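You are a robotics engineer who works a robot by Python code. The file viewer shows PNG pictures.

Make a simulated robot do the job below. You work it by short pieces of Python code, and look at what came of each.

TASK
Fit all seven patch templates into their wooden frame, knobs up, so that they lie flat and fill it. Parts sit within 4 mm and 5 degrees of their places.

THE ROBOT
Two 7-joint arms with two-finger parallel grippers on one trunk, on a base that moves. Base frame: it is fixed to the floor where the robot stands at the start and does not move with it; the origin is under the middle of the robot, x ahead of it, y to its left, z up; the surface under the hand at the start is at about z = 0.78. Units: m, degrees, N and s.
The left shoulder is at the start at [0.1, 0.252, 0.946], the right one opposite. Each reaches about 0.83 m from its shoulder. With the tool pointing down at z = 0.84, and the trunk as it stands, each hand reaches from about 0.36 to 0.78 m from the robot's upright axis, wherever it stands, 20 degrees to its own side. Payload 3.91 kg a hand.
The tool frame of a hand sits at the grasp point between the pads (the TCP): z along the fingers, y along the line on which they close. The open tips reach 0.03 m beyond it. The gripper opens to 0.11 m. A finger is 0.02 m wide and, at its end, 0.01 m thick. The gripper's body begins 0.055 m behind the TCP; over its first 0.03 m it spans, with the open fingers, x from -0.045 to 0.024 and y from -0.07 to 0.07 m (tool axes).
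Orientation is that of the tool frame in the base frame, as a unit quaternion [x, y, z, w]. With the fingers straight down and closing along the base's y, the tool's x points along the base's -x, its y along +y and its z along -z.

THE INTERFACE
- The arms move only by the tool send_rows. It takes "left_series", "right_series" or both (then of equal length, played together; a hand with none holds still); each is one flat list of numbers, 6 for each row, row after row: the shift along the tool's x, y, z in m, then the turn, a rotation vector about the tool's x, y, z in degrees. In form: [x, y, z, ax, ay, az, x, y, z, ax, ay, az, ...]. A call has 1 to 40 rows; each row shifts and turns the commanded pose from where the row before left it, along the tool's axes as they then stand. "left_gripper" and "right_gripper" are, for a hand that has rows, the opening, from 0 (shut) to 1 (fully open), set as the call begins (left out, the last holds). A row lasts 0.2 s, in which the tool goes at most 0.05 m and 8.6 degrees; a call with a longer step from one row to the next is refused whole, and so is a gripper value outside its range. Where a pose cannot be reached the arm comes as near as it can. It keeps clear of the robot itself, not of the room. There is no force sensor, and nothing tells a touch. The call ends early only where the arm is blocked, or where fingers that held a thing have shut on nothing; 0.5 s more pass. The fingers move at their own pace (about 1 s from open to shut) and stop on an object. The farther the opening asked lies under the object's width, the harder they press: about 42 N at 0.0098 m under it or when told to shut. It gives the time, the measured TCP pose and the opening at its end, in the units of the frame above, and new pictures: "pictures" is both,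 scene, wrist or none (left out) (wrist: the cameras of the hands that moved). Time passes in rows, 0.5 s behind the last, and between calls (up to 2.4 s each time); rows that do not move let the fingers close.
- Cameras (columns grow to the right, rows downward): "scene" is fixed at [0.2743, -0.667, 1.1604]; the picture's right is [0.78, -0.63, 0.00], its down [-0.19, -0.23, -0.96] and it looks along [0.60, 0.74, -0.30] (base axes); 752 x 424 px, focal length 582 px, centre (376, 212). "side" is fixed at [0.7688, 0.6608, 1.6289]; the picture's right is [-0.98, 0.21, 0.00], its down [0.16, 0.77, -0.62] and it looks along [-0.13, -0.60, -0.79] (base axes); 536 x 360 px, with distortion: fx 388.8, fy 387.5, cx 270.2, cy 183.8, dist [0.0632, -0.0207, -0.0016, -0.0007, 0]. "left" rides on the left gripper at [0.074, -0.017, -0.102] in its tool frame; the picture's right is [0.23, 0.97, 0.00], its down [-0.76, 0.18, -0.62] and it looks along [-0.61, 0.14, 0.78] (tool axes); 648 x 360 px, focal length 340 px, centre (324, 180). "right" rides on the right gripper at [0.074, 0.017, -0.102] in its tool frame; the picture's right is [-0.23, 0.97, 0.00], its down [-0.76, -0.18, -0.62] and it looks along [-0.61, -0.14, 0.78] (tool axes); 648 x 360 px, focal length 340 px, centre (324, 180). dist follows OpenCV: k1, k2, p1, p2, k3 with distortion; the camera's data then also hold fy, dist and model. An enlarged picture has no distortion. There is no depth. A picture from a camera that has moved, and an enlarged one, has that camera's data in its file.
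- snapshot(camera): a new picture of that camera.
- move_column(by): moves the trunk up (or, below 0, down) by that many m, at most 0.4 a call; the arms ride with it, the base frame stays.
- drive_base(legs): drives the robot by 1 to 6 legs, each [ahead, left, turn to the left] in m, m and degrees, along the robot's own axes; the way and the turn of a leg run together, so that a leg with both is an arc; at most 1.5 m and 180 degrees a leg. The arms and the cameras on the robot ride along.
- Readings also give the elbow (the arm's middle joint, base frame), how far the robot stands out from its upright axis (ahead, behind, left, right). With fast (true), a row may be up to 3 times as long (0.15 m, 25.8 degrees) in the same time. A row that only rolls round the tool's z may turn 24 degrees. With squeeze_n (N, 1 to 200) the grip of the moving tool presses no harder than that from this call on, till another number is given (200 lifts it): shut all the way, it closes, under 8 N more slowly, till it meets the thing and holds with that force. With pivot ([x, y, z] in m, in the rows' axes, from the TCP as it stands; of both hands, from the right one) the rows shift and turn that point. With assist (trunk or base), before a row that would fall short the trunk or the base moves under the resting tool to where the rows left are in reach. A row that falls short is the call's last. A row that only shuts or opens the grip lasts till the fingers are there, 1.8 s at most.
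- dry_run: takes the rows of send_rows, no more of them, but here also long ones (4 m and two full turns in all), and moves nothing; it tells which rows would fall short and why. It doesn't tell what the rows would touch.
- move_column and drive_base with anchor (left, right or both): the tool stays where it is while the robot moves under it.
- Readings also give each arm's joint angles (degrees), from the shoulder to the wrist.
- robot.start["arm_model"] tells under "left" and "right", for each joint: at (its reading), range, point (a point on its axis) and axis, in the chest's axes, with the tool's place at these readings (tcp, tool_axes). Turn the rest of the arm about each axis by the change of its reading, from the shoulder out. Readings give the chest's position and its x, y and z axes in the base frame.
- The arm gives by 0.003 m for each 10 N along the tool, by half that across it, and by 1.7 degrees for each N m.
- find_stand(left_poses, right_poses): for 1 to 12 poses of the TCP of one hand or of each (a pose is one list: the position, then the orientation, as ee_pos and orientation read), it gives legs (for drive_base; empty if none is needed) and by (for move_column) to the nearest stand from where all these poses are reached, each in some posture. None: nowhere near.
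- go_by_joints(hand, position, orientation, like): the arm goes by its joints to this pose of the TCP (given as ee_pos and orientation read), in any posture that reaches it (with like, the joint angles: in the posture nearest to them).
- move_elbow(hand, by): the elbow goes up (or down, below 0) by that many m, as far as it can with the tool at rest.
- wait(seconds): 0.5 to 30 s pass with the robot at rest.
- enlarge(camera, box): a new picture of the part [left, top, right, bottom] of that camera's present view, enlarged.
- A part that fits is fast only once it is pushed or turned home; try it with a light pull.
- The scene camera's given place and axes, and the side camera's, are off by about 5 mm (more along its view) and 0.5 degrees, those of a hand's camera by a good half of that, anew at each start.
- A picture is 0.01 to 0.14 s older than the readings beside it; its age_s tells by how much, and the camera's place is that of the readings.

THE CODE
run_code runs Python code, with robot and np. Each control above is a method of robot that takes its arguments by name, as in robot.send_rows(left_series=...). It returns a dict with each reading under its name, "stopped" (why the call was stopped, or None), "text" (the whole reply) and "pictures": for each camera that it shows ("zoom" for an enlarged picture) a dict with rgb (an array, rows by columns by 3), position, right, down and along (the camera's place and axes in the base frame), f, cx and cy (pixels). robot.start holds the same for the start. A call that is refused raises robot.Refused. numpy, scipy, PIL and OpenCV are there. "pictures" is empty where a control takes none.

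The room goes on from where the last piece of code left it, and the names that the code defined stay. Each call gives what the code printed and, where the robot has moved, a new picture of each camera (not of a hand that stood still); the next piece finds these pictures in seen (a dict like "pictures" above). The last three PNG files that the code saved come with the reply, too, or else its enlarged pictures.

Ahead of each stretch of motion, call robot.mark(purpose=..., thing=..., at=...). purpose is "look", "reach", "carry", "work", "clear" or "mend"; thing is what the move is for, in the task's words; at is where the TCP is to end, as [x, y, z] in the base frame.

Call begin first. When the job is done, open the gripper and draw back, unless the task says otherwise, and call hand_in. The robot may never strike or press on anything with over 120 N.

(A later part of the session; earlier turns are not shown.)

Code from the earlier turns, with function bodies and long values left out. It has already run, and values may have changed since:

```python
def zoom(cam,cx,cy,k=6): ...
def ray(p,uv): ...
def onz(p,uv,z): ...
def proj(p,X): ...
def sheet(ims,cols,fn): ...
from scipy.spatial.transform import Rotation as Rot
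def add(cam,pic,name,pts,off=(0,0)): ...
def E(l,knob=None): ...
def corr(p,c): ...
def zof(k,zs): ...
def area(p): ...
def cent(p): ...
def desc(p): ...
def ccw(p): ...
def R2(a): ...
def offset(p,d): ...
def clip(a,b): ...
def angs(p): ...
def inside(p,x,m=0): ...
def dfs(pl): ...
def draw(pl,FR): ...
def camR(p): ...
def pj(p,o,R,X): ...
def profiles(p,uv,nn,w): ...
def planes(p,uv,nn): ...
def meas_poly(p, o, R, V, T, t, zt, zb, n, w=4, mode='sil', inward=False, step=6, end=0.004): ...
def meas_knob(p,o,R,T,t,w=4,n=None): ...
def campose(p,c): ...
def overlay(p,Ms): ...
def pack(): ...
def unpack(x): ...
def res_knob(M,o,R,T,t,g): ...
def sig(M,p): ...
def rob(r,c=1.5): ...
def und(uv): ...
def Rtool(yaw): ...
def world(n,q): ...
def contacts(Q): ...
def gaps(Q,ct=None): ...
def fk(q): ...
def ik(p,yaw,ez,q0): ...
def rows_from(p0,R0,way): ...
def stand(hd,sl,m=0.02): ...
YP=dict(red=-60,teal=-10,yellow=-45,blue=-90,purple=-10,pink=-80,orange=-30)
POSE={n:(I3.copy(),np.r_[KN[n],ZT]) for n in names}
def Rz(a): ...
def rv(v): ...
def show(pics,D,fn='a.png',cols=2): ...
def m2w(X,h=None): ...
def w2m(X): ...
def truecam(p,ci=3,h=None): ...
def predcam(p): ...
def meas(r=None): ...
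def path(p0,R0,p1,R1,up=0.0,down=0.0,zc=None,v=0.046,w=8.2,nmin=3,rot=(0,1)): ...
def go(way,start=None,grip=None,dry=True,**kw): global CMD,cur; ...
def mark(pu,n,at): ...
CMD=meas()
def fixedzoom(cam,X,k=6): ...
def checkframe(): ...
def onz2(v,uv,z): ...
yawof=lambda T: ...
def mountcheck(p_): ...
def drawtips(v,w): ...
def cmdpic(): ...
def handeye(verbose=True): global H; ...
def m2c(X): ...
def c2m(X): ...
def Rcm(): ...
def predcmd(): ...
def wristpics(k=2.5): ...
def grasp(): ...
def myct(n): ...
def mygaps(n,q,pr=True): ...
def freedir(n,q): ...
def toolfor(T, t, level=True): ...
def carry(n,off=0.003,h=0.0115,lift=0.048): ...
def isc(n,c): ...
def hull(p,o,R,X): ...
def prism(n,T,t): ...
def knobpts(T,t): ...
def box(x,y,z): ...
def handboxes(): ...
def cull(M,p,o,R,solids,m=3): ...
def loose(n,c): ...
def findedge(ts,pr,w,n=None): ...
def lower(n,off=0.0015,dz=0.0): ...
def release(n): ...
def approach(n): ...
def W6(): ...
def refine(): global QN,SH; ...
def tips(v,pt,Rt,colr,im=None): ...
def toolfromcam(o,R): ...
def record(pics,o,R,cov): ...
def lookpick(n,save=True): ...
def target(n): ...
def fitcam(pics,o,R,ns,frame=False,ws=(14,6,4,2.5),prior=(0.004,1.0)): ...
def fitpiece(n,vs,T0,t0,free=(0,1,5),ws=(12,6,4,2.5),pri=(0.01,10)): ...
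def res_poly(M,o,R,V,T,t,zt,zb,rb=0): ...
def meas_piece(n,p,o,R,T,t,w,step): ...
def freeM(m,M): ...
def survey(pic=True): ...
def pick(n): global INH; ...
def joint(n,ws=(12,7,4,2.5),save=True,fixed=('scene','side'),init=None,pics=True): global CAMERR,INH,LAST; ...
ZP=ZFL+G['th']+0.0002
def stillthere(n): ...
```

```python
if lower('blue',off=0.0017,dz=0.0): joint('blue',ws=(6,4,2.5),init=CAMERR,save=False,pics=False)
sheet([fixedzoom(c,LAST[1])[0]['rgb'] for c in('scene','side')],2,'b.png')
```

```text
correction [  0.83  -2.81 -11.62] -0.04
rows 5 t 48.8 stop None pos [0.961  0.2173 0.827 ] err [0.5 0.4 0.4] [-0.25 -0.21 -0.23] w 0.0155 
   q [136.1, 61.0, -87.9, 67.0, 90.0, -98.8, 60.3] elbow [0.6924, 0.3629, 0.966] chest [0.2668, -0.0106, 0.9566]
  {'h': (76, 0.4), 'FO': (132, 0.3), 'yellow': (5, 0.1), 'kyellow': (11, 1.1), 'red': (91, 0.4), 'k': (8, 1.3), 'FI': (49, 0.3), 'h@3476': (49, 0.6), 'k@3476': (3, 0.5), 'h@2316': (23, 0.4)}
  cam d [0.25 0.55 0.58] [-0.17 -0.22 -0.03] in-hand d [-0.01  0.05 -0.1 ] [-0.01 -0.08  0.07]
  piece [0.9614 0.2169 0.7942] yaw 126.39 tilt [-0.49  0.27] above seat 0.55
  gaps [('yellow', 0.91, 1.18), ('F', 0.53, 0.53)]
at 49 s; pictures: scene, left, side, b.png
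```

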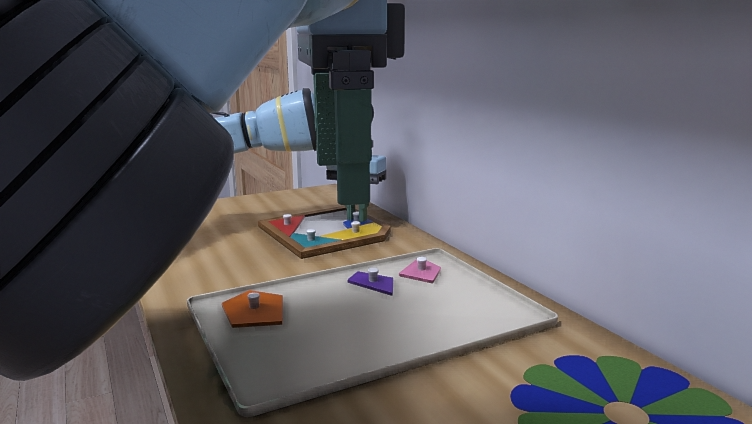

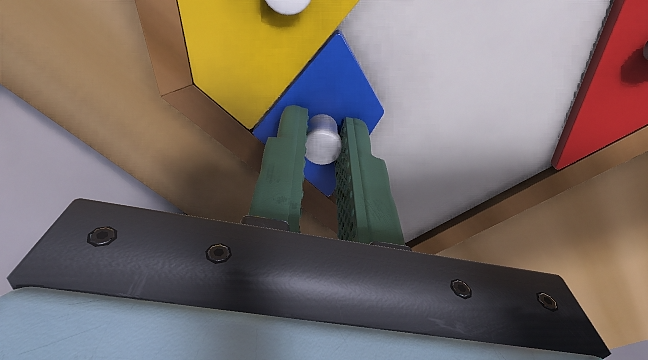

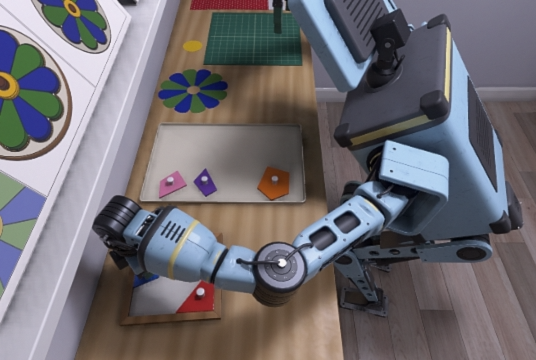

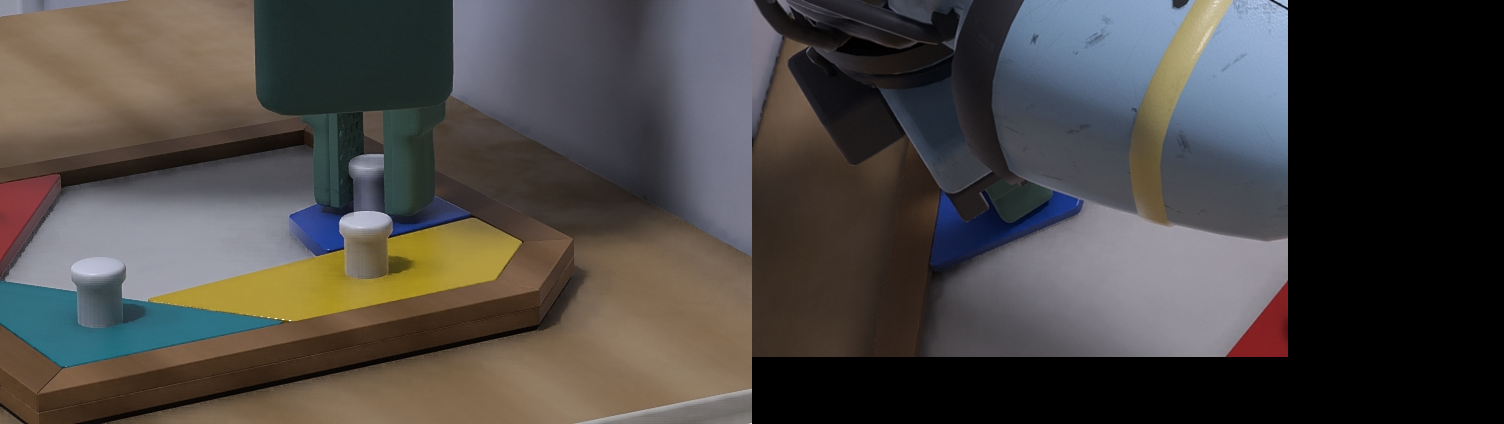

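```python
if release('blue') and approach('purple'):
    checkframe();survey()
    if stillthere('purple'): print(pick('purple'))
```

```text
rows 1 t 49.4 stop None pos [0.9609 0.2168 0.826 ] err [ 0.4 -0.1 -0.6] [-0.16 -0.07  0.02] w 0.0334 
   q [136.1, 60.8, -87.9, 66.9, 90.0, -99.1, 60.4] elbow [0.6912, 0.3615, 0.9696] chest [0.2668, -0.0106, 0.9566]
rows 11 t 52.2 stop None pos [ 0.8057 -0.0226  0.8445] err [ 0.4  1.6 -0.9] [ 0.11 -0.34 -0.11] w 0.0334 
   q [136.8, 43.9, -86.4, 95.3, 96.5, -98.7, 79.8] elbow [0.7208, 0.2708, 0.9844] chest [0.2651, -0.0088, 0.9587]
  frame n 894 inl 0.71 shift [0.02 0.03] -0.01
red [('p', 57, 0.1), ('k', 19, 0.3), ('p', 59, 0.6), ('k', 19, 0.5)] moved [-0.07  0.03  0.09] -0.03 off nominal [-0.46 -0.29 -0.04]
teal [('k', 19, 0.2), ('p', 14, 0.2), ('k', 18, 0.2)] moved [-0.09  0.08 -0.05] 0.01 off nominal [-0.08 -0.12  0.15]
yellow [('p', 70, 0.4), ('k', 19, 0.5), ('p', 34, 0.1), ('k', 6, 0.8)] moved [ 0.13 -0.07 -0.04] -0.07 off nominal [ 0.58 -0.55  0.19]
blue [('p', 94, 0.2), ('k', 19, 0.4), ('p', 35, 0.1), ('k', 3, 0.5)] moved [-0.01  0.19 -0.04] -0.02 off nominal [ 0.45 -0.09 -0.01]
red  gaps [('teal', 1.16, 1.08), ('F', 1.42, 1.35), ('F', 0.63, 0.56)]
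teal  gaps [('red', 1.16, 1.08), ('yellow', 1.24, 1.2), ('F', 0.87, 1.04), ('F', 0.82, 1.01)]
yellow  gaps [('teal', 1.24, 1.2), ('blue', 1.24, 1.45), ('F', 0.43, 0.66), ('F', 0.24, 0.36), ('F', 0.36, 0.46)]
blue  gaps [('yellow', 1.24, 1.45), ('F', 0.57, 0.56)]
  purple n 144 inl 0.91 med 0.35 d [-0.07 -0.01  0.  ] [ 0.    0.   -0.09]
 fitcam n 354 inl 1.0 med 0.28 d [ 0.01  0.74 -0.79] [-0.01 -0.22 -0.06] {-1.0: 0.04, 0.0: 0.16, 1.0: 0.19, 1.01: 0.73}
world [ 0.54 -1.24 -2.01] 0.025 0.0047 mount [ 0.45 -2.06 -3.34] [ 0.07  0.13 -0.09] cmd [1.52 0.23 0.18] [-0.03  0.03 -0.14]
 knob in tool [ 1.01 -0.68 56.72]
rows 3 t 53.2 stop None pos [ 0.8041 -0.0242  0.8227] err [-0.7  1.1 -1.1] [ 0.11 -0.34 -0.11] w 0.0334 
   q [134.6, 44.1, -87.0, 96.3, 94.8, -96.7, 80.3] elbow [0.723, 0.2693, 0.9744] chest [0.2652, -0.0089, 0.9586]
 fitcam n 320 inl 1.0 med 0.28 d [-0.23  0.16 -1.04] [ 0.05 -0.17 -0.01] {-1.0: -0.1, 0.0: 0.12, 1.0: -0.09, 1.01: 0.44}
world [ 0.54 -1.25 -2.03] 0.024 0.0047 mount [ 0.46 -2.06 -3.34] [ 0.06  0.13 -0.09] cmd [1.51 0.23 0.1 ] [-0.02  0.03 -0.14]
 knob in tool [ 0.04  0.72 34.97]
rows 1 t 54.9 stop None pos [ 0.804  -0.0244  0.8238] err [-0.8  0.9 -0. ] [ 0.11 -0.23 -0.11] w 0.0154 
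   q [134.6, 44.1, -86.8, 96.3, 94.8, -96.9, 80.3] elbow [0.723, 0.2693, 0.9744] chest [0.2652, -0.0089, 0.9586]
  purple n 283 inl 1.0 med 0.29 d [-0.05 -0.87 -0.68] [-0.03  0.06 -0.2 ]
 held in tool [ 0.09 -0.16 35.64]
True
at 55 s; pictures: scene, left, side, c.png, a.png
```

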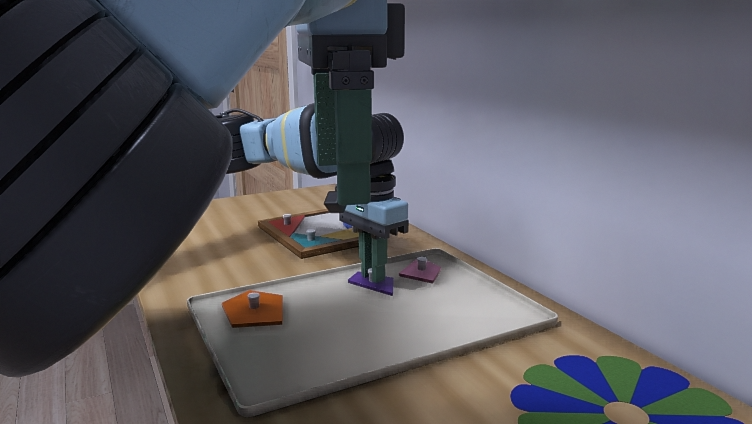

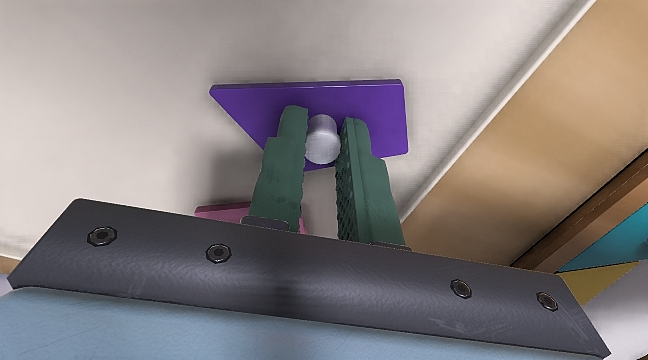

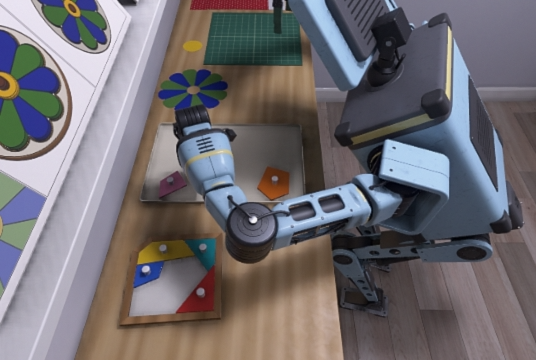

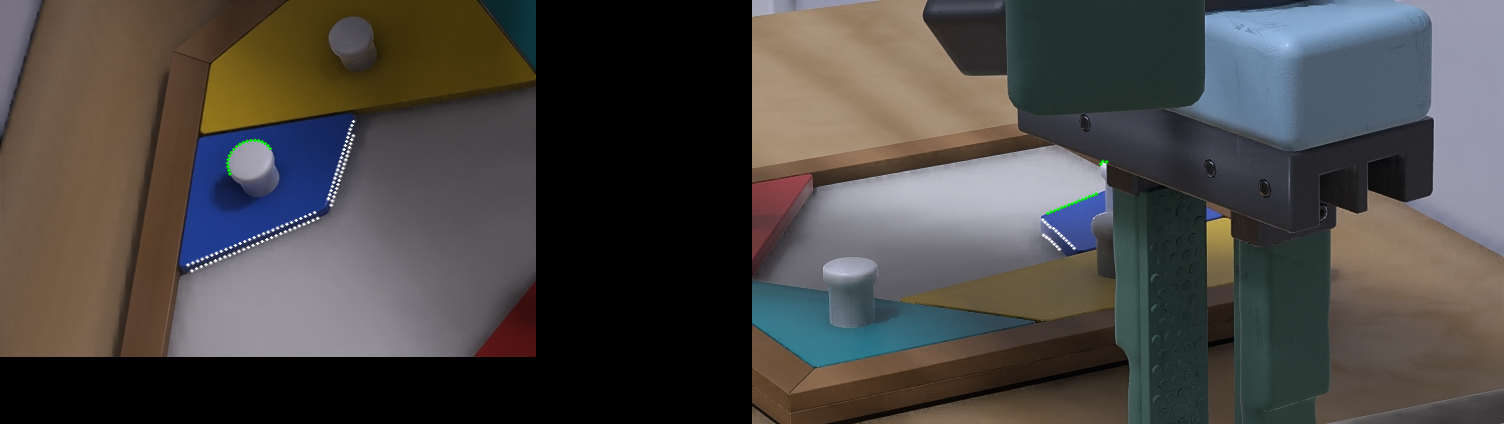

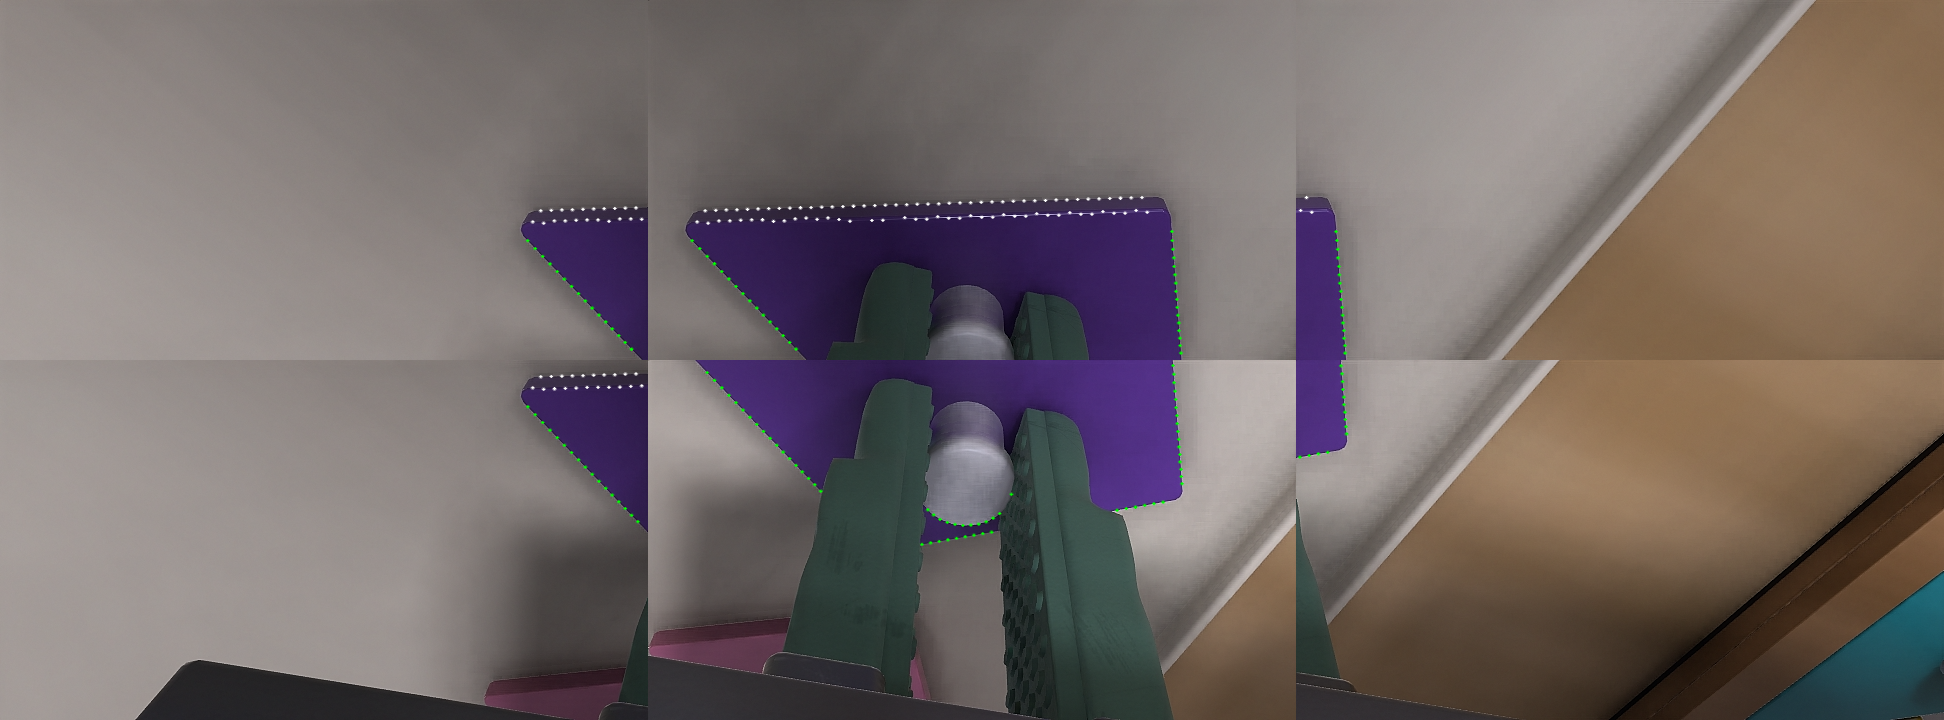

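```python
if carry('purple'): joint('purple')
```

```text
gaps [('blue', 1.44, 1.48), ('F', 0.41, 0.45), ('F', 0.47, 0.49)]
 free [-0.9986 -0.0523  0.    ] 0.19
rows 12 t 57.7 stop None pos [0.9716 0.2768 0.8391] err [ 2.1  0.5 -0.4] [ 0.16  0.18 -0.03] w 0.0154 
   q [135.6, 63.1, -84.6, 59.9, 86.7, -101.7, -9.2] elbow [0.6855, 0.377, 0.9681] chest [0.2659, -0.0091, 0.9585]
  {'h': (254, 0.5), 'FO': (140, 0.3), 'yellow': (36, 1.0), 'kyellow': (38, 0.4), 'blue': (68, 0.4), 'FI': (34, 0.5), 'kblue': (27, 1.6), 'k': (7, 0.7), 'h@3504': (105, 0.5), 'h@2319': (80, 0.6)}
  cam d [ 1.99 -0.14  0.76] [ 0.09  0.12 -0.01] in-hand d [ 0.34 -0.   -0.24] [ 0.1  -0.13  0.29]
  piece [0.9726 0.2761 0.8054] yaw -33.58 tilt [ 0.22 -0.25] above seat 11.76
world [ 0.58 -1.07 -1.91] 0.072 0.0044 mount [ 0.55 -1.93 -3.28] [ 0.07  0.16 -0.14] cmd [1.61 0.31 0.21] [-0.01  0.02 -0.15]
  gaps [('blue', 1.39, 1.71), ('F', 1.23, 1.58), ('F', 0.55, 0.75)]
at 58 s; pictures: scene, left, side, a.png, b.png
```

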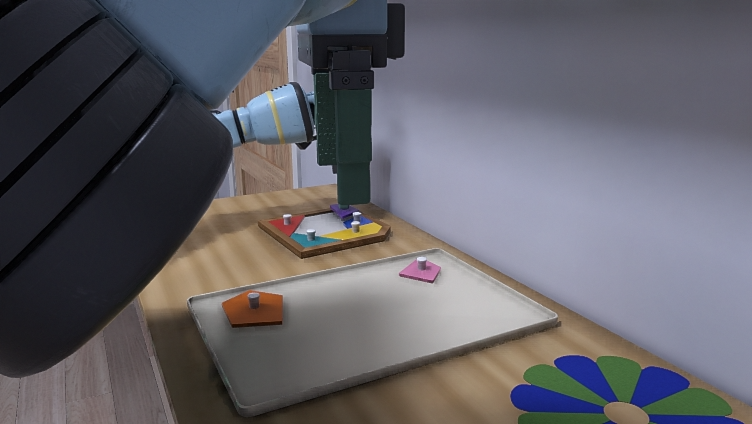

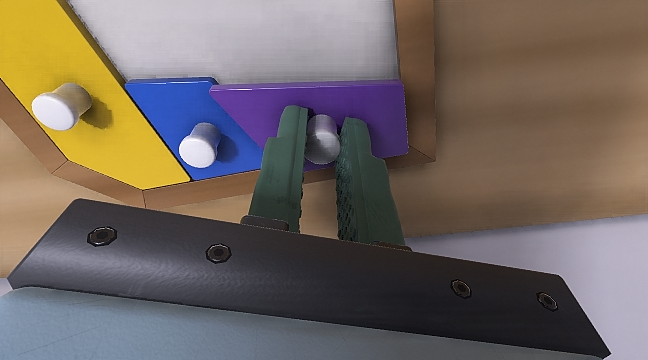

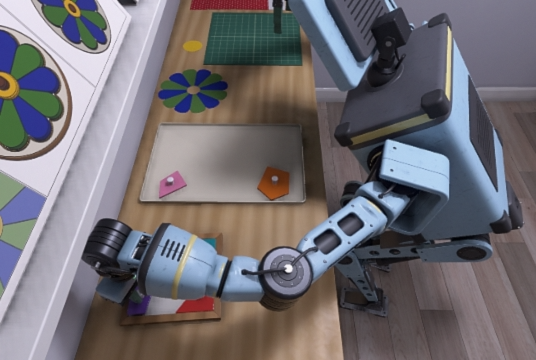

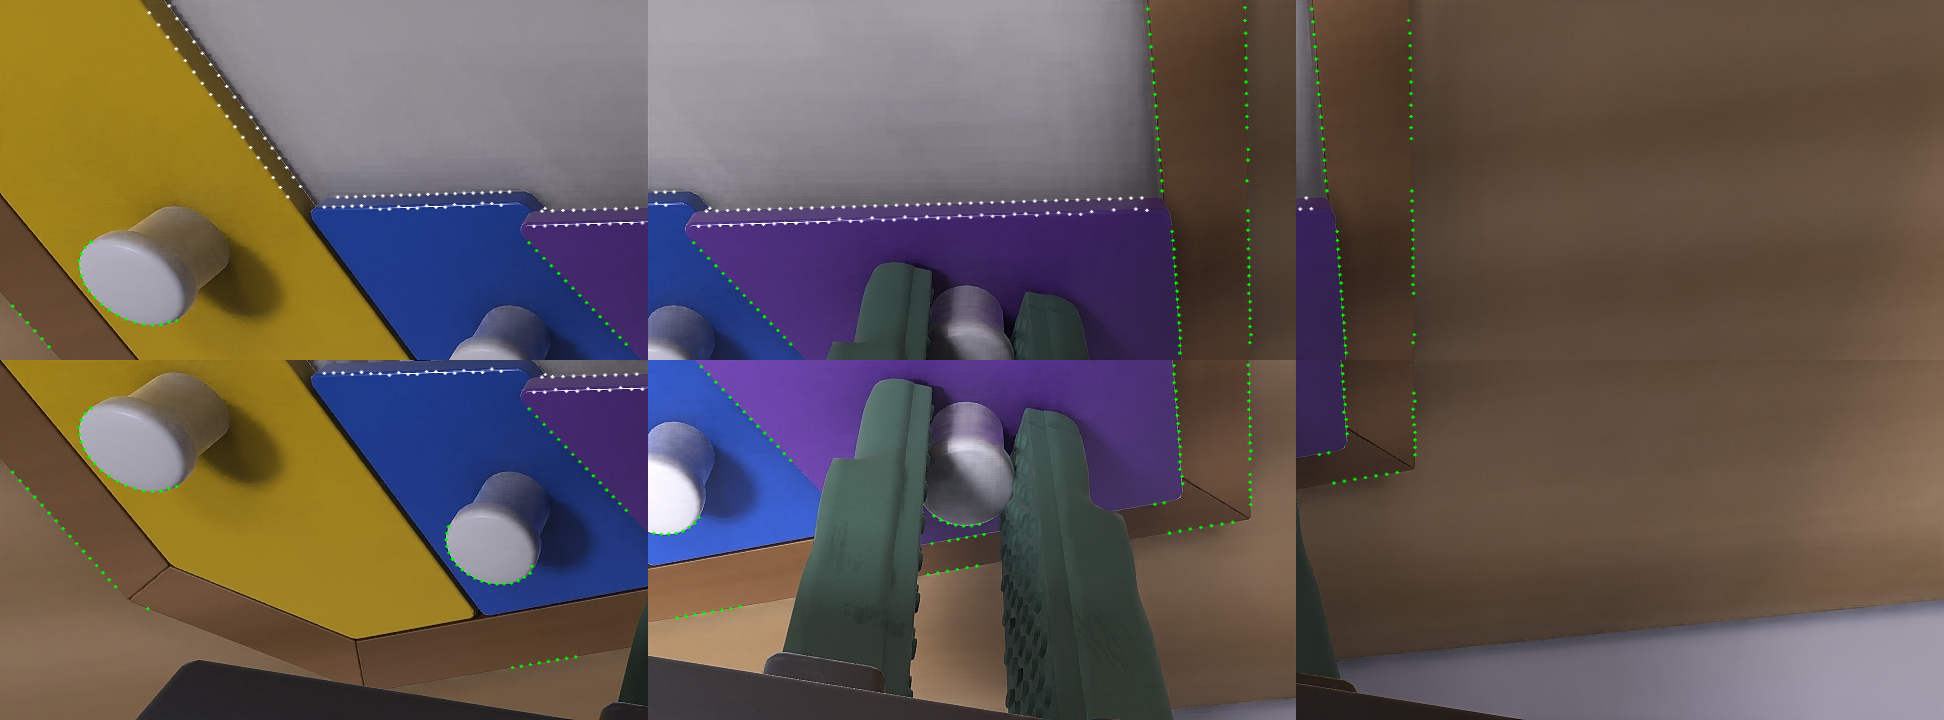

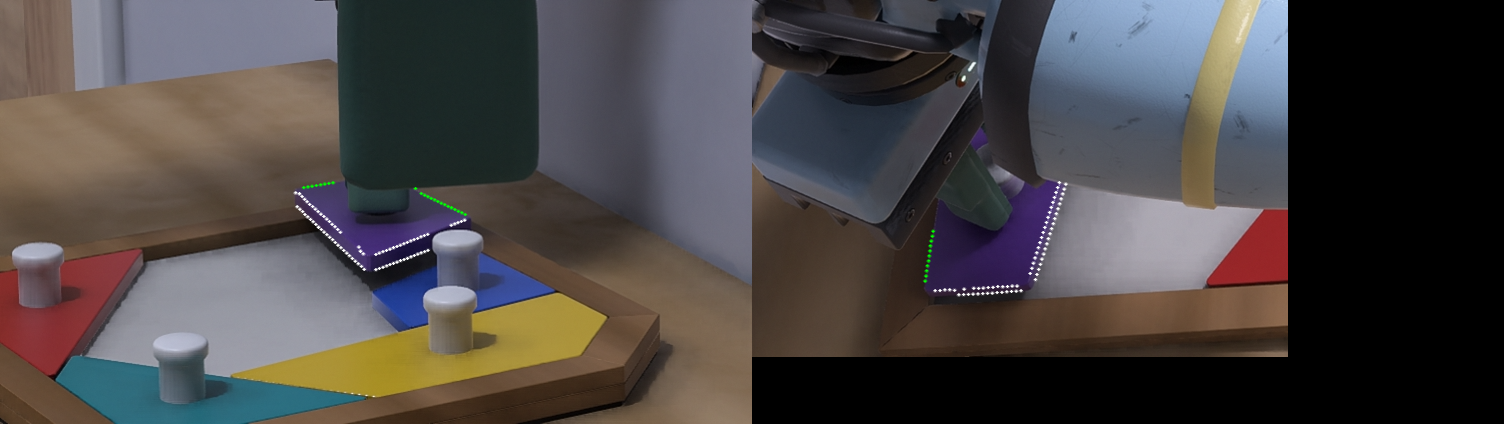

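```python
def lower(n,off=0.0015,dz=0.0):
    T,t=LAST;q=target(n);tf=np.r_[q[:2],ZP+dz]
    cand=[np.array([r*np.cos(a),r*np.sin(a),0]) for r in np.linspace(0,off,5) for a in np.radians(np.arange(0,360,6))]
    e=max(cand,key=lambda e:mygaps(n,q+e,False).min());print(' entry',e*1000,end='');mygaps(n,q+e)
    dy=(np.degrees(q[2])-yawof(T)+180)%360-180;dR=Rz(np.radians(dy))
    pf=m2c(tf+dR@(c2m(CMD[0])-t));Rf=Rot.from_matrix(Rcm().T@dR@Rcm())*CMD[1]
    print(' correction',((pf-CMD[0])*1000).round(2),round(dy,2));mark('carry',n,pf)
    h=t[2]-ZP
    return go([(pf+e+[0,0,max(h-0.002,0.0075)],Rf),(pf+e+[0,0,0.005],Rf),(pf+e*0.5+[0,0,0.0025],Rf),(pf+[0,0,0.0008],Rf),(pf,Rf)],dry=False)
if lower('purple',off=0.0014,dz=-0.0001): joint('purple',ws=(6,4,2.5),init=CAMERR,save=False,pics=False)
sheet([fixedzoom(c,LAST[1])[0]['rgb'] for c in('scene','side')],2,'b.png')
```

```text
entry [-1.279  -0.5694  0.    ]  gaps [('blue', 1.19, 1.24), ('F', 1.59, 1.63), ('F', 1.21, 1.23)]
 correction [  0.96   0.08 -11.91] -0.29
rows 5 t 59.0 stop None pos [0.971  0.276  0.8289] err [ 0.5 -0.4  1.3] [ 0.12  0.07 -0.22] w 0.0154 
   q [137.5, 63.7, -89.4, 60.8, 89.2, -99.2, -9.3] elbow [0.6842, 0.3764, 0.9691] chest [0.267, -0.0089, 0.9552]
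  {'h': (260, 0.5), 'yellow': (44, 0.9), 'kyellow': (30, 0.5), 'blue': (142, 0.5), 'FI': (50, 1.2), 'FO': (116, 0.3), 'kblue': (25, 1.0), 'k': (7, 0.2), 'h@3476': (78, 0.6), 'h@2316': (66, 0.8)}
  cam d [ 0.14 -0.22  0.83] [ 0.09 -0.   -0.18] in-hand d [ 0.    0.02 -0.  ] [-0.35 -0.21 -0.01]
  piece [0.9724 0.2758 0.7939] yaw -34.06 tilt [-0.11  0.08] above seat 0.25
  gaps [('blue', 1.5, 1.36), ('F', 1.58, 1.41), ('F', 1.07, 0.97)]
at 59 s; pictures: scene, left, side, b.png
```

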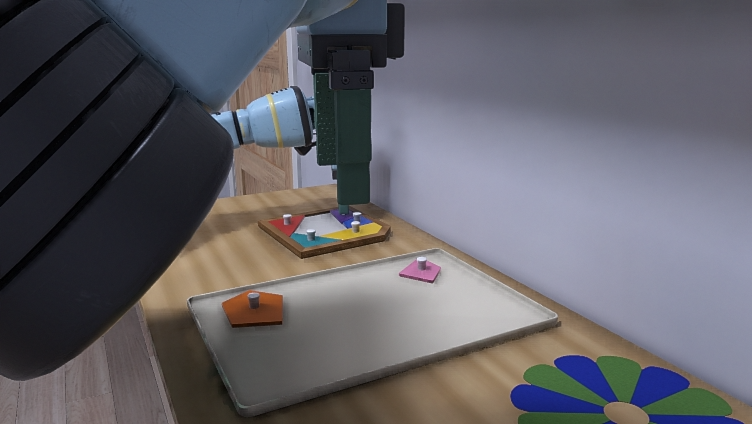

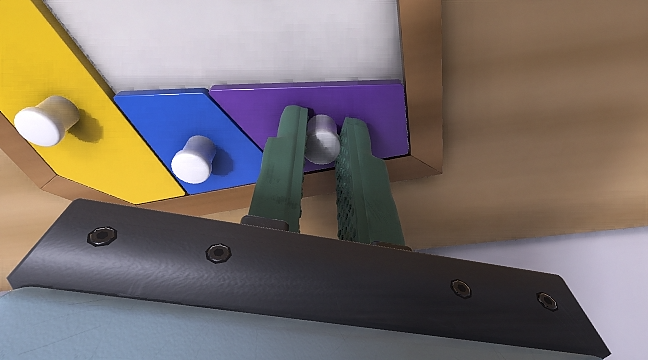

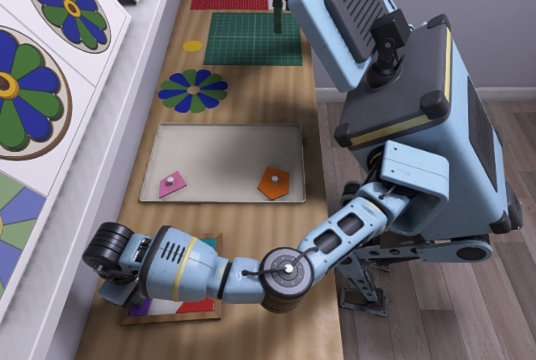

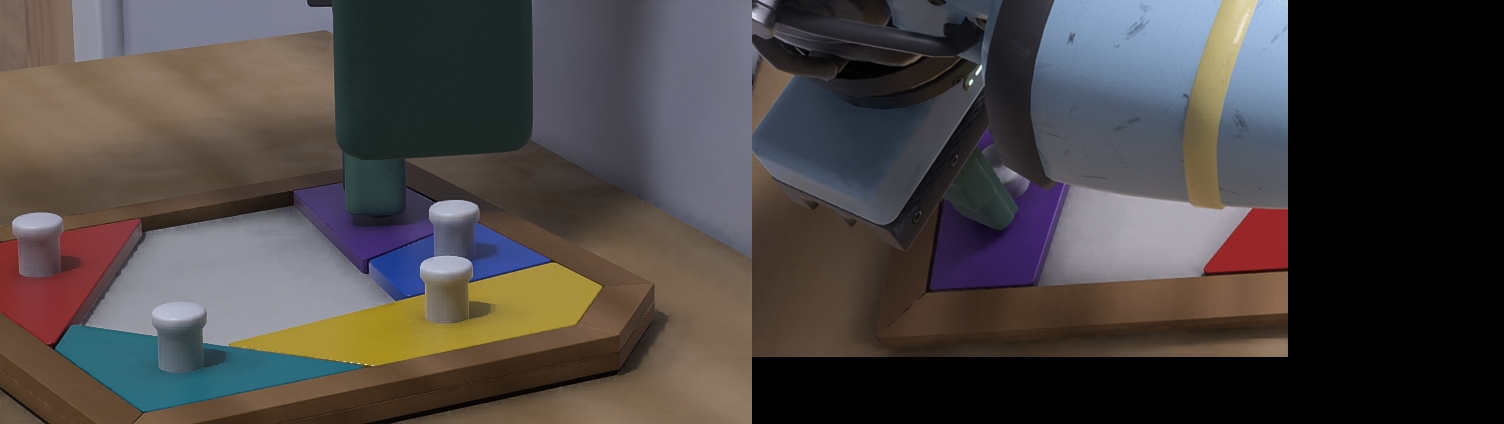

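```python
def nudge(n):
    T,t=LAST;q=target(n);dy=(np.degrees(q[2])-yawof(T)+180)%360-180
    p1=CMD[0]+np.r_[q[:2]-t[:2],0];mark('carry',n,p1);print((p1-CMD[0])*1000,dy)
    return go([(p1,Rot.from_euler('z',dy,degrees=True)*CMD[1])],dry=False)
if nudge('purple'): joint('purple',ws=(6,4,2.5),init=CAMERR,save=False,pics=False)
sheet([zoom('left',300,130,k=2)['rgb']],1,'b.png')
```

```text
[1.1538 0.3663 0.    ] 0.18655677060397124
rows 1 t 59.4 stop None pos [0.9727 0.2766 0.8293] err [ 1.  -0.2  1.7] [ 0.12  0.07 -0.41] w 0.0154 
   q [137.4, 63.5, -89.4, 60.2, 89.1, -99.2, -9.6] elbow [0.6864, 0.3762, 0.9701] chest [0.2669, -0.009, 0.9552]
  {'h': (261, 0.5), 'yellow': (43, 0.8), 'kyellow': (31, 0.4), 'blue': (146, 0.7), 'FI': (34, 1.0), 'FO': (115, 0.3), 'kblue': (24, 1.4), 'k': (7, 0.2), 'h@3504': (74, 0.9), 'h@2316': (69, 0.9)}
  cam d [ 0.21 -0.1   0.81] [ 0.07  0.02 -0.31] in-hand d [ 0.02 -0.01 -0.04] [-0.44 -0.21 -0.04]
  piece [0.9735 0.2761 0.7939] yaw -34.02 tilt [-0.09  0.19] above seat 0.17
  gaps [('blue', 1.44, 1.33), ('F', 0.48, 0.34), ('F', 0.66, 0.58)]
at 59 s; pictures: scene, side, b.png
```

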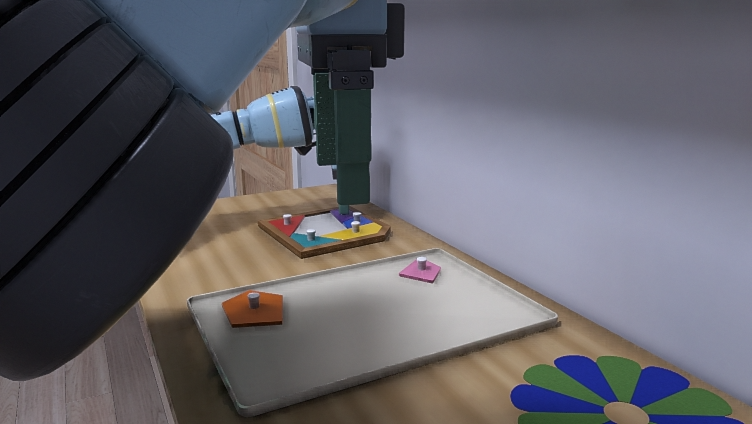

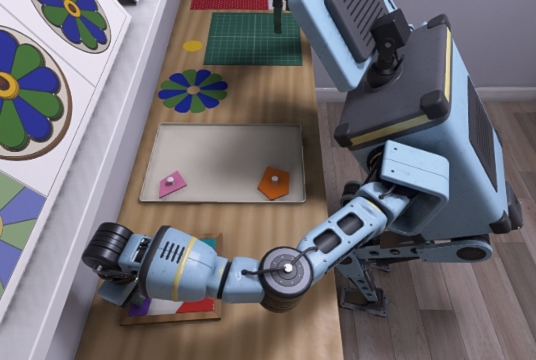

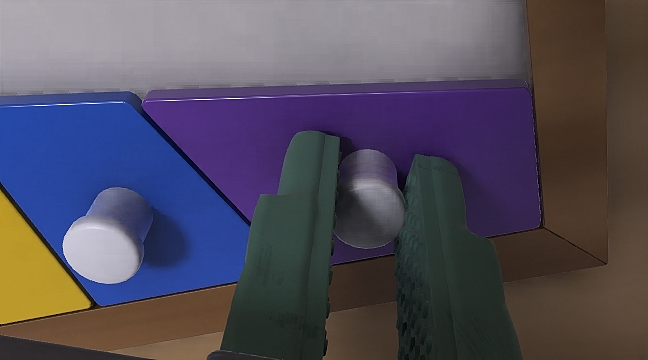

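```python
YP.update(pink=-70)
if release('purple') and approach('pink'):
    checkframe();survey()
    if stillthere('pink'): print(pick('pink'))
```

```text
rows 1 t 60.0 stop None pos [0.9729 0.2774 0.826 ] err [ 1.2  0.6 -1.6] [ 0.12  0.07 -0.41] w 0.0322 
   q [137.4, 63.5, -89.5, 60.4, 89.1, -99.1, -9.5] elbow [0.6832, 0.3767, 0.9683] chest [0.2671, -0.009, 0.9551]
rows 11 t 62.6 stop None pos [ 0.8954 -0.0397  0.8423] err [-0.3 -0.6 -3.3] [-0.1  -0.35 -0.21] w 0.0322 
   q [135.2, 34.7, -85.5, 69.2, 92.0, -99.4, -7.4] elbow [0.7288, 0.216, 0.9817] chest [0.2646, -0.0085, 0.9585]
  frame n 1021 inl 0.77 shift [-0.    0.02] -0.03
red [('p', 57, 0.1), ('k', 19, 0.3), ('p', 60, 0.7), ('k', 19, 0.6)] moved [-0.01 -0.02  0.07] 0.0 off nominal [-0.47 -0.31 -0.04]
teal [('k', 19, 0.1), ('p', 14, 0.4), ('k', 7, 0.3)] moved [ 0.03 -0.01 -0.02] 0.04 off nominal [-0.05 -0.14  0.19]
yellow [('p', 70, 0.5), ('k', 19, 0.4), ('p', 34, 0.2), ('k', 16, 0.4)] moved [ 0.01  0.01 -0.06] -0.03 off nominal [ 0.59 -0.54  0.16]
blue [('p', 40, 0.3), ('k', 19, 0.3), ('p', 20, 0.5), ('k', 18, 0.2)] moved [0.   0.09 0.03] -0.07 off nominal [ 0.45 -0.   -0.08]
purple [('p', 84, 0.5), ('k', 19, 0.2), ('p', 50, 0.2), ('k', 8, 0.4)] moved [-0.08 -0.19  0.01] 0.06 off nominal [ 0.57  0.13 -0.07]
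red  gaps [('teal', 1.17, 1.08), ('F', 1.44, 1.37), ('F', 0.63, 0.55)]
teal  gaps [('red', 1.17, 1.08), ('yellow', 1.19, 1.22), ('F', 0.87, 1.09), ('F', 0.8, 1.04)]
yellow  gaps [('teal', 1.19, 1.22), ('blue', 1.32, 1.58), ('F', 0.46, 0.65), ('F', 0.24, 0.35), ('F', 0.36, 0.44)]
blue  gaps [('yellow', 1.32, 1.58), ('purple', 1.12, 1.14), ('F', 0.61, 0.53)]
purple  gaps [('blue', 1.12, 1.14), ('F', 0.51, 0.43), ('F', 0.84, 0.79)]
  pink n 200 inl 0.99 med 0.3 d [-0.08  0.02  0.  ] [ 0.  0. -0.]
 fitcam n 247 inl 0.98 med 0.29 d [-0.29 -0.74 -1.61] [ 0.17 -0.1  -0.22] {-1.0: 1.31, 0.0: -0.05, 1.0: 0.16, 1.01: 0.18}
world [ 0.66 -1.05 -1.95] 0.082 0.0045 mount [ 0.52 -1.9  -3.23] [ 0.07  0.16 -0.14] cmd [1.62 0.34 0.13] [ 0.01  0.04 -0.15]
 knob in tool [ 0.6   0.31 55.58]
rows 3 t 63.5 stop None pos [ 0.8959 -0.0377  0.8248] err [ 0.4  1.4 -0.4] [-0.2  -0.28 -0.21] w 0.0322 
   q [133.3, 35.2, -85.6, 70.1, 91.0, -97.7, -7.1] elbow [0.7301, 0.2191, 0.972] chest [0.2646, -0.0086, 0.9585]
 fitcam n 243 inl 0.97 med 0.38 d [ 0.07 -0.72 -0.2 ] [ 0.13 -0.03 -0.15] {-1.0: 2.49, 0.0: -0.12, 1.0: 0.46, 1.01: 0.04}
world [ 0.64 -1.04 -1.93] 0.085 0.0045 mount [ 0.54 -1.86 -3.21] [ 0.08  0.16 -0.14] cmd [1.59 0.31 0.13] [ 0.01  0.05 -0.15]
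 knob in tool [ 0.67  0.33 36.56]
rows 1 t 64.8 stop None pos [ 0.8959 -0.0376  0.8246] err [ 0.4  1.5 -0.6] [-0.2  -0.28 -0.21] w 0.0155 
   q [133.2, 35.2, -85.6, 70.2, 91.0, -97.7, -7.1] elbow [0.7301, 0.2191, 0.972] chest [0.2646, -0.0086, 0.9585]
  pink n 264 inl 0.97 med 0.26 d [-0.11 -0.31  0.14] [-0.12 -0.06 -0.03]
 held in tool [ 0.41  0.12 36.41]
True
at 65 s; pictures: scene, left, side, c.png, a.png
```

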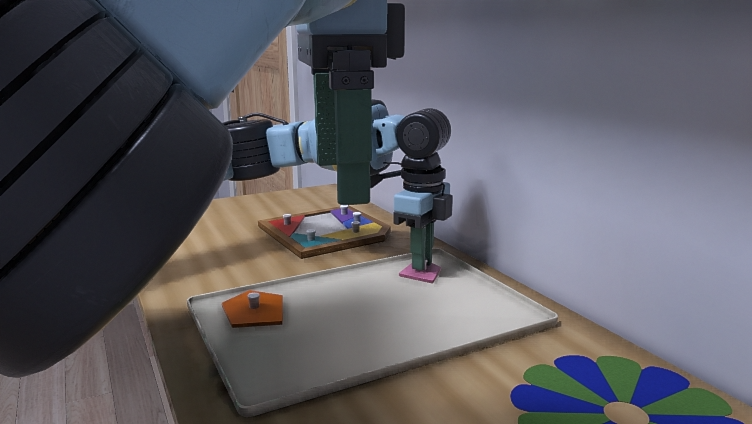

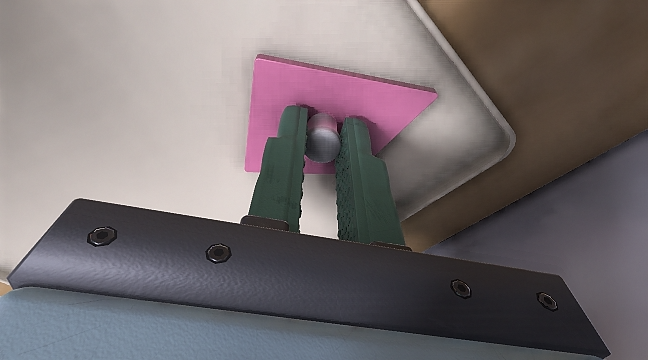

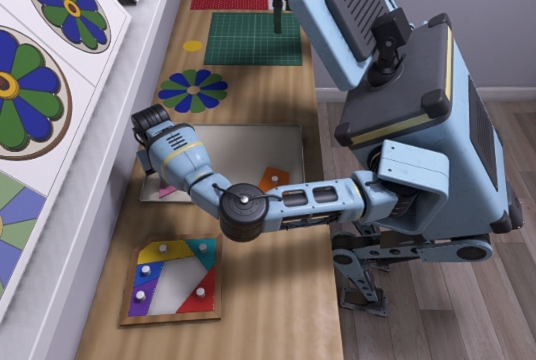

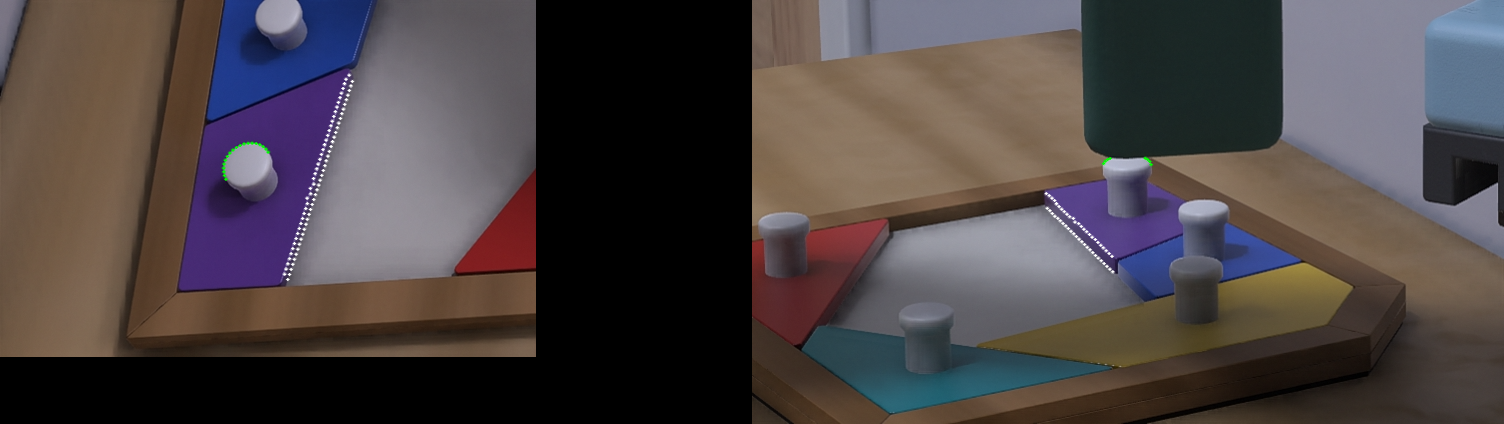

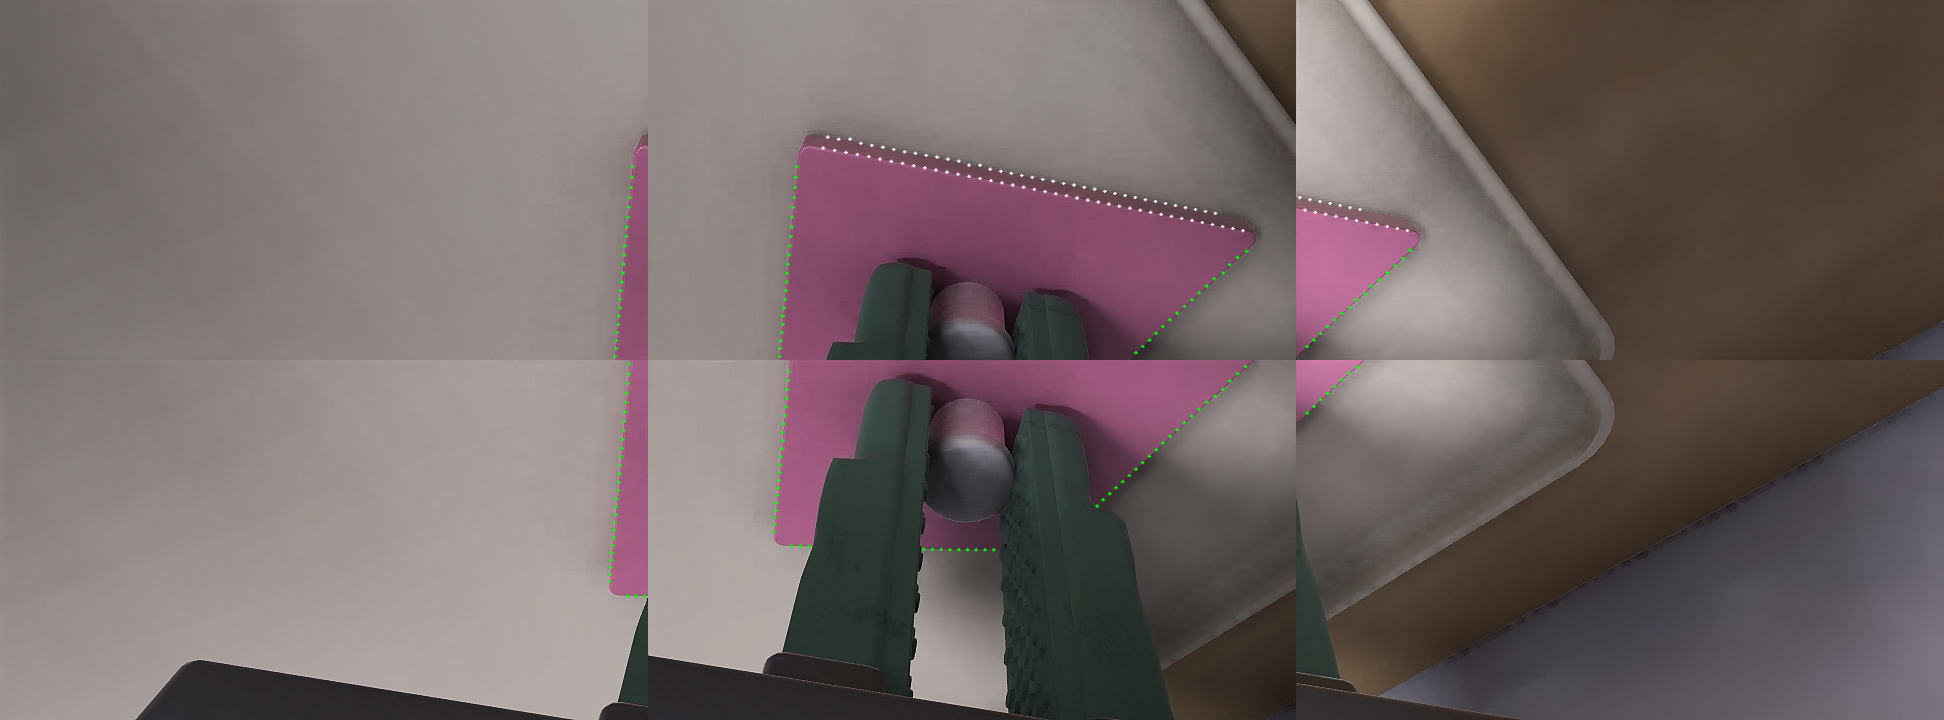

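```python
if carry('pink'): joint('pink')
```

```text
gaps [('red', 1.15, 1.1), ('purple', 1.09, 1.18), ('F', 0.44, 0.46)]
 free [-0.5446 -0.8387  0.    ] 0.21
rows 21 t 69.3 stop None pos [0.9183 0.2926 0.8398] err [-0.5  0.4 -0.4] [-0.14 -0.06 -0.12] w 0.0155 
   q [137.4, 74.2, -86.7, 77.9, 89.9, -101.7, 102.0] elbow [0.6499, 0.4276, 0.968] chest [0.2645, -0.0086, 0.9588]
  {'h': (255, 0.3), 'FO': (178, 0.4), 'purple': (13, 1.5), 'kpurple': (54, 0.3), 'red': (58, 0.5), 'kred': (35, 0.2), 'k': (2, 0.6), 'h@3476': (114, 0.4), 'h@2319': (76, 0.3)}
  cam d [0.33 0.56 0.11] [-0.11 -0.16  0.02] in-hand d [0.11 0.11 0.09] [ 0.02  0.07 -0.25]
  piece [0.9209 0.2923 0.8052] yaw 140.22 tilt [-0.22 -0.1 ] above seat 11.51
world [ 0.58 -0.97 -1.91] 0.099 0.0044 mount [ 0.51 -1.89 -3.21] [ 0.09  0.17 -0.15] cmd [1.59 0.41 0.16] [ 0.    0.03 -0.14]
  gaps [('red', 1.9, 2.07), ('purple', 1.28, 1.13), ('F', 2.81, 2.6)]
at 69 s; pictures: scene, left, side, a.png, b.png
```

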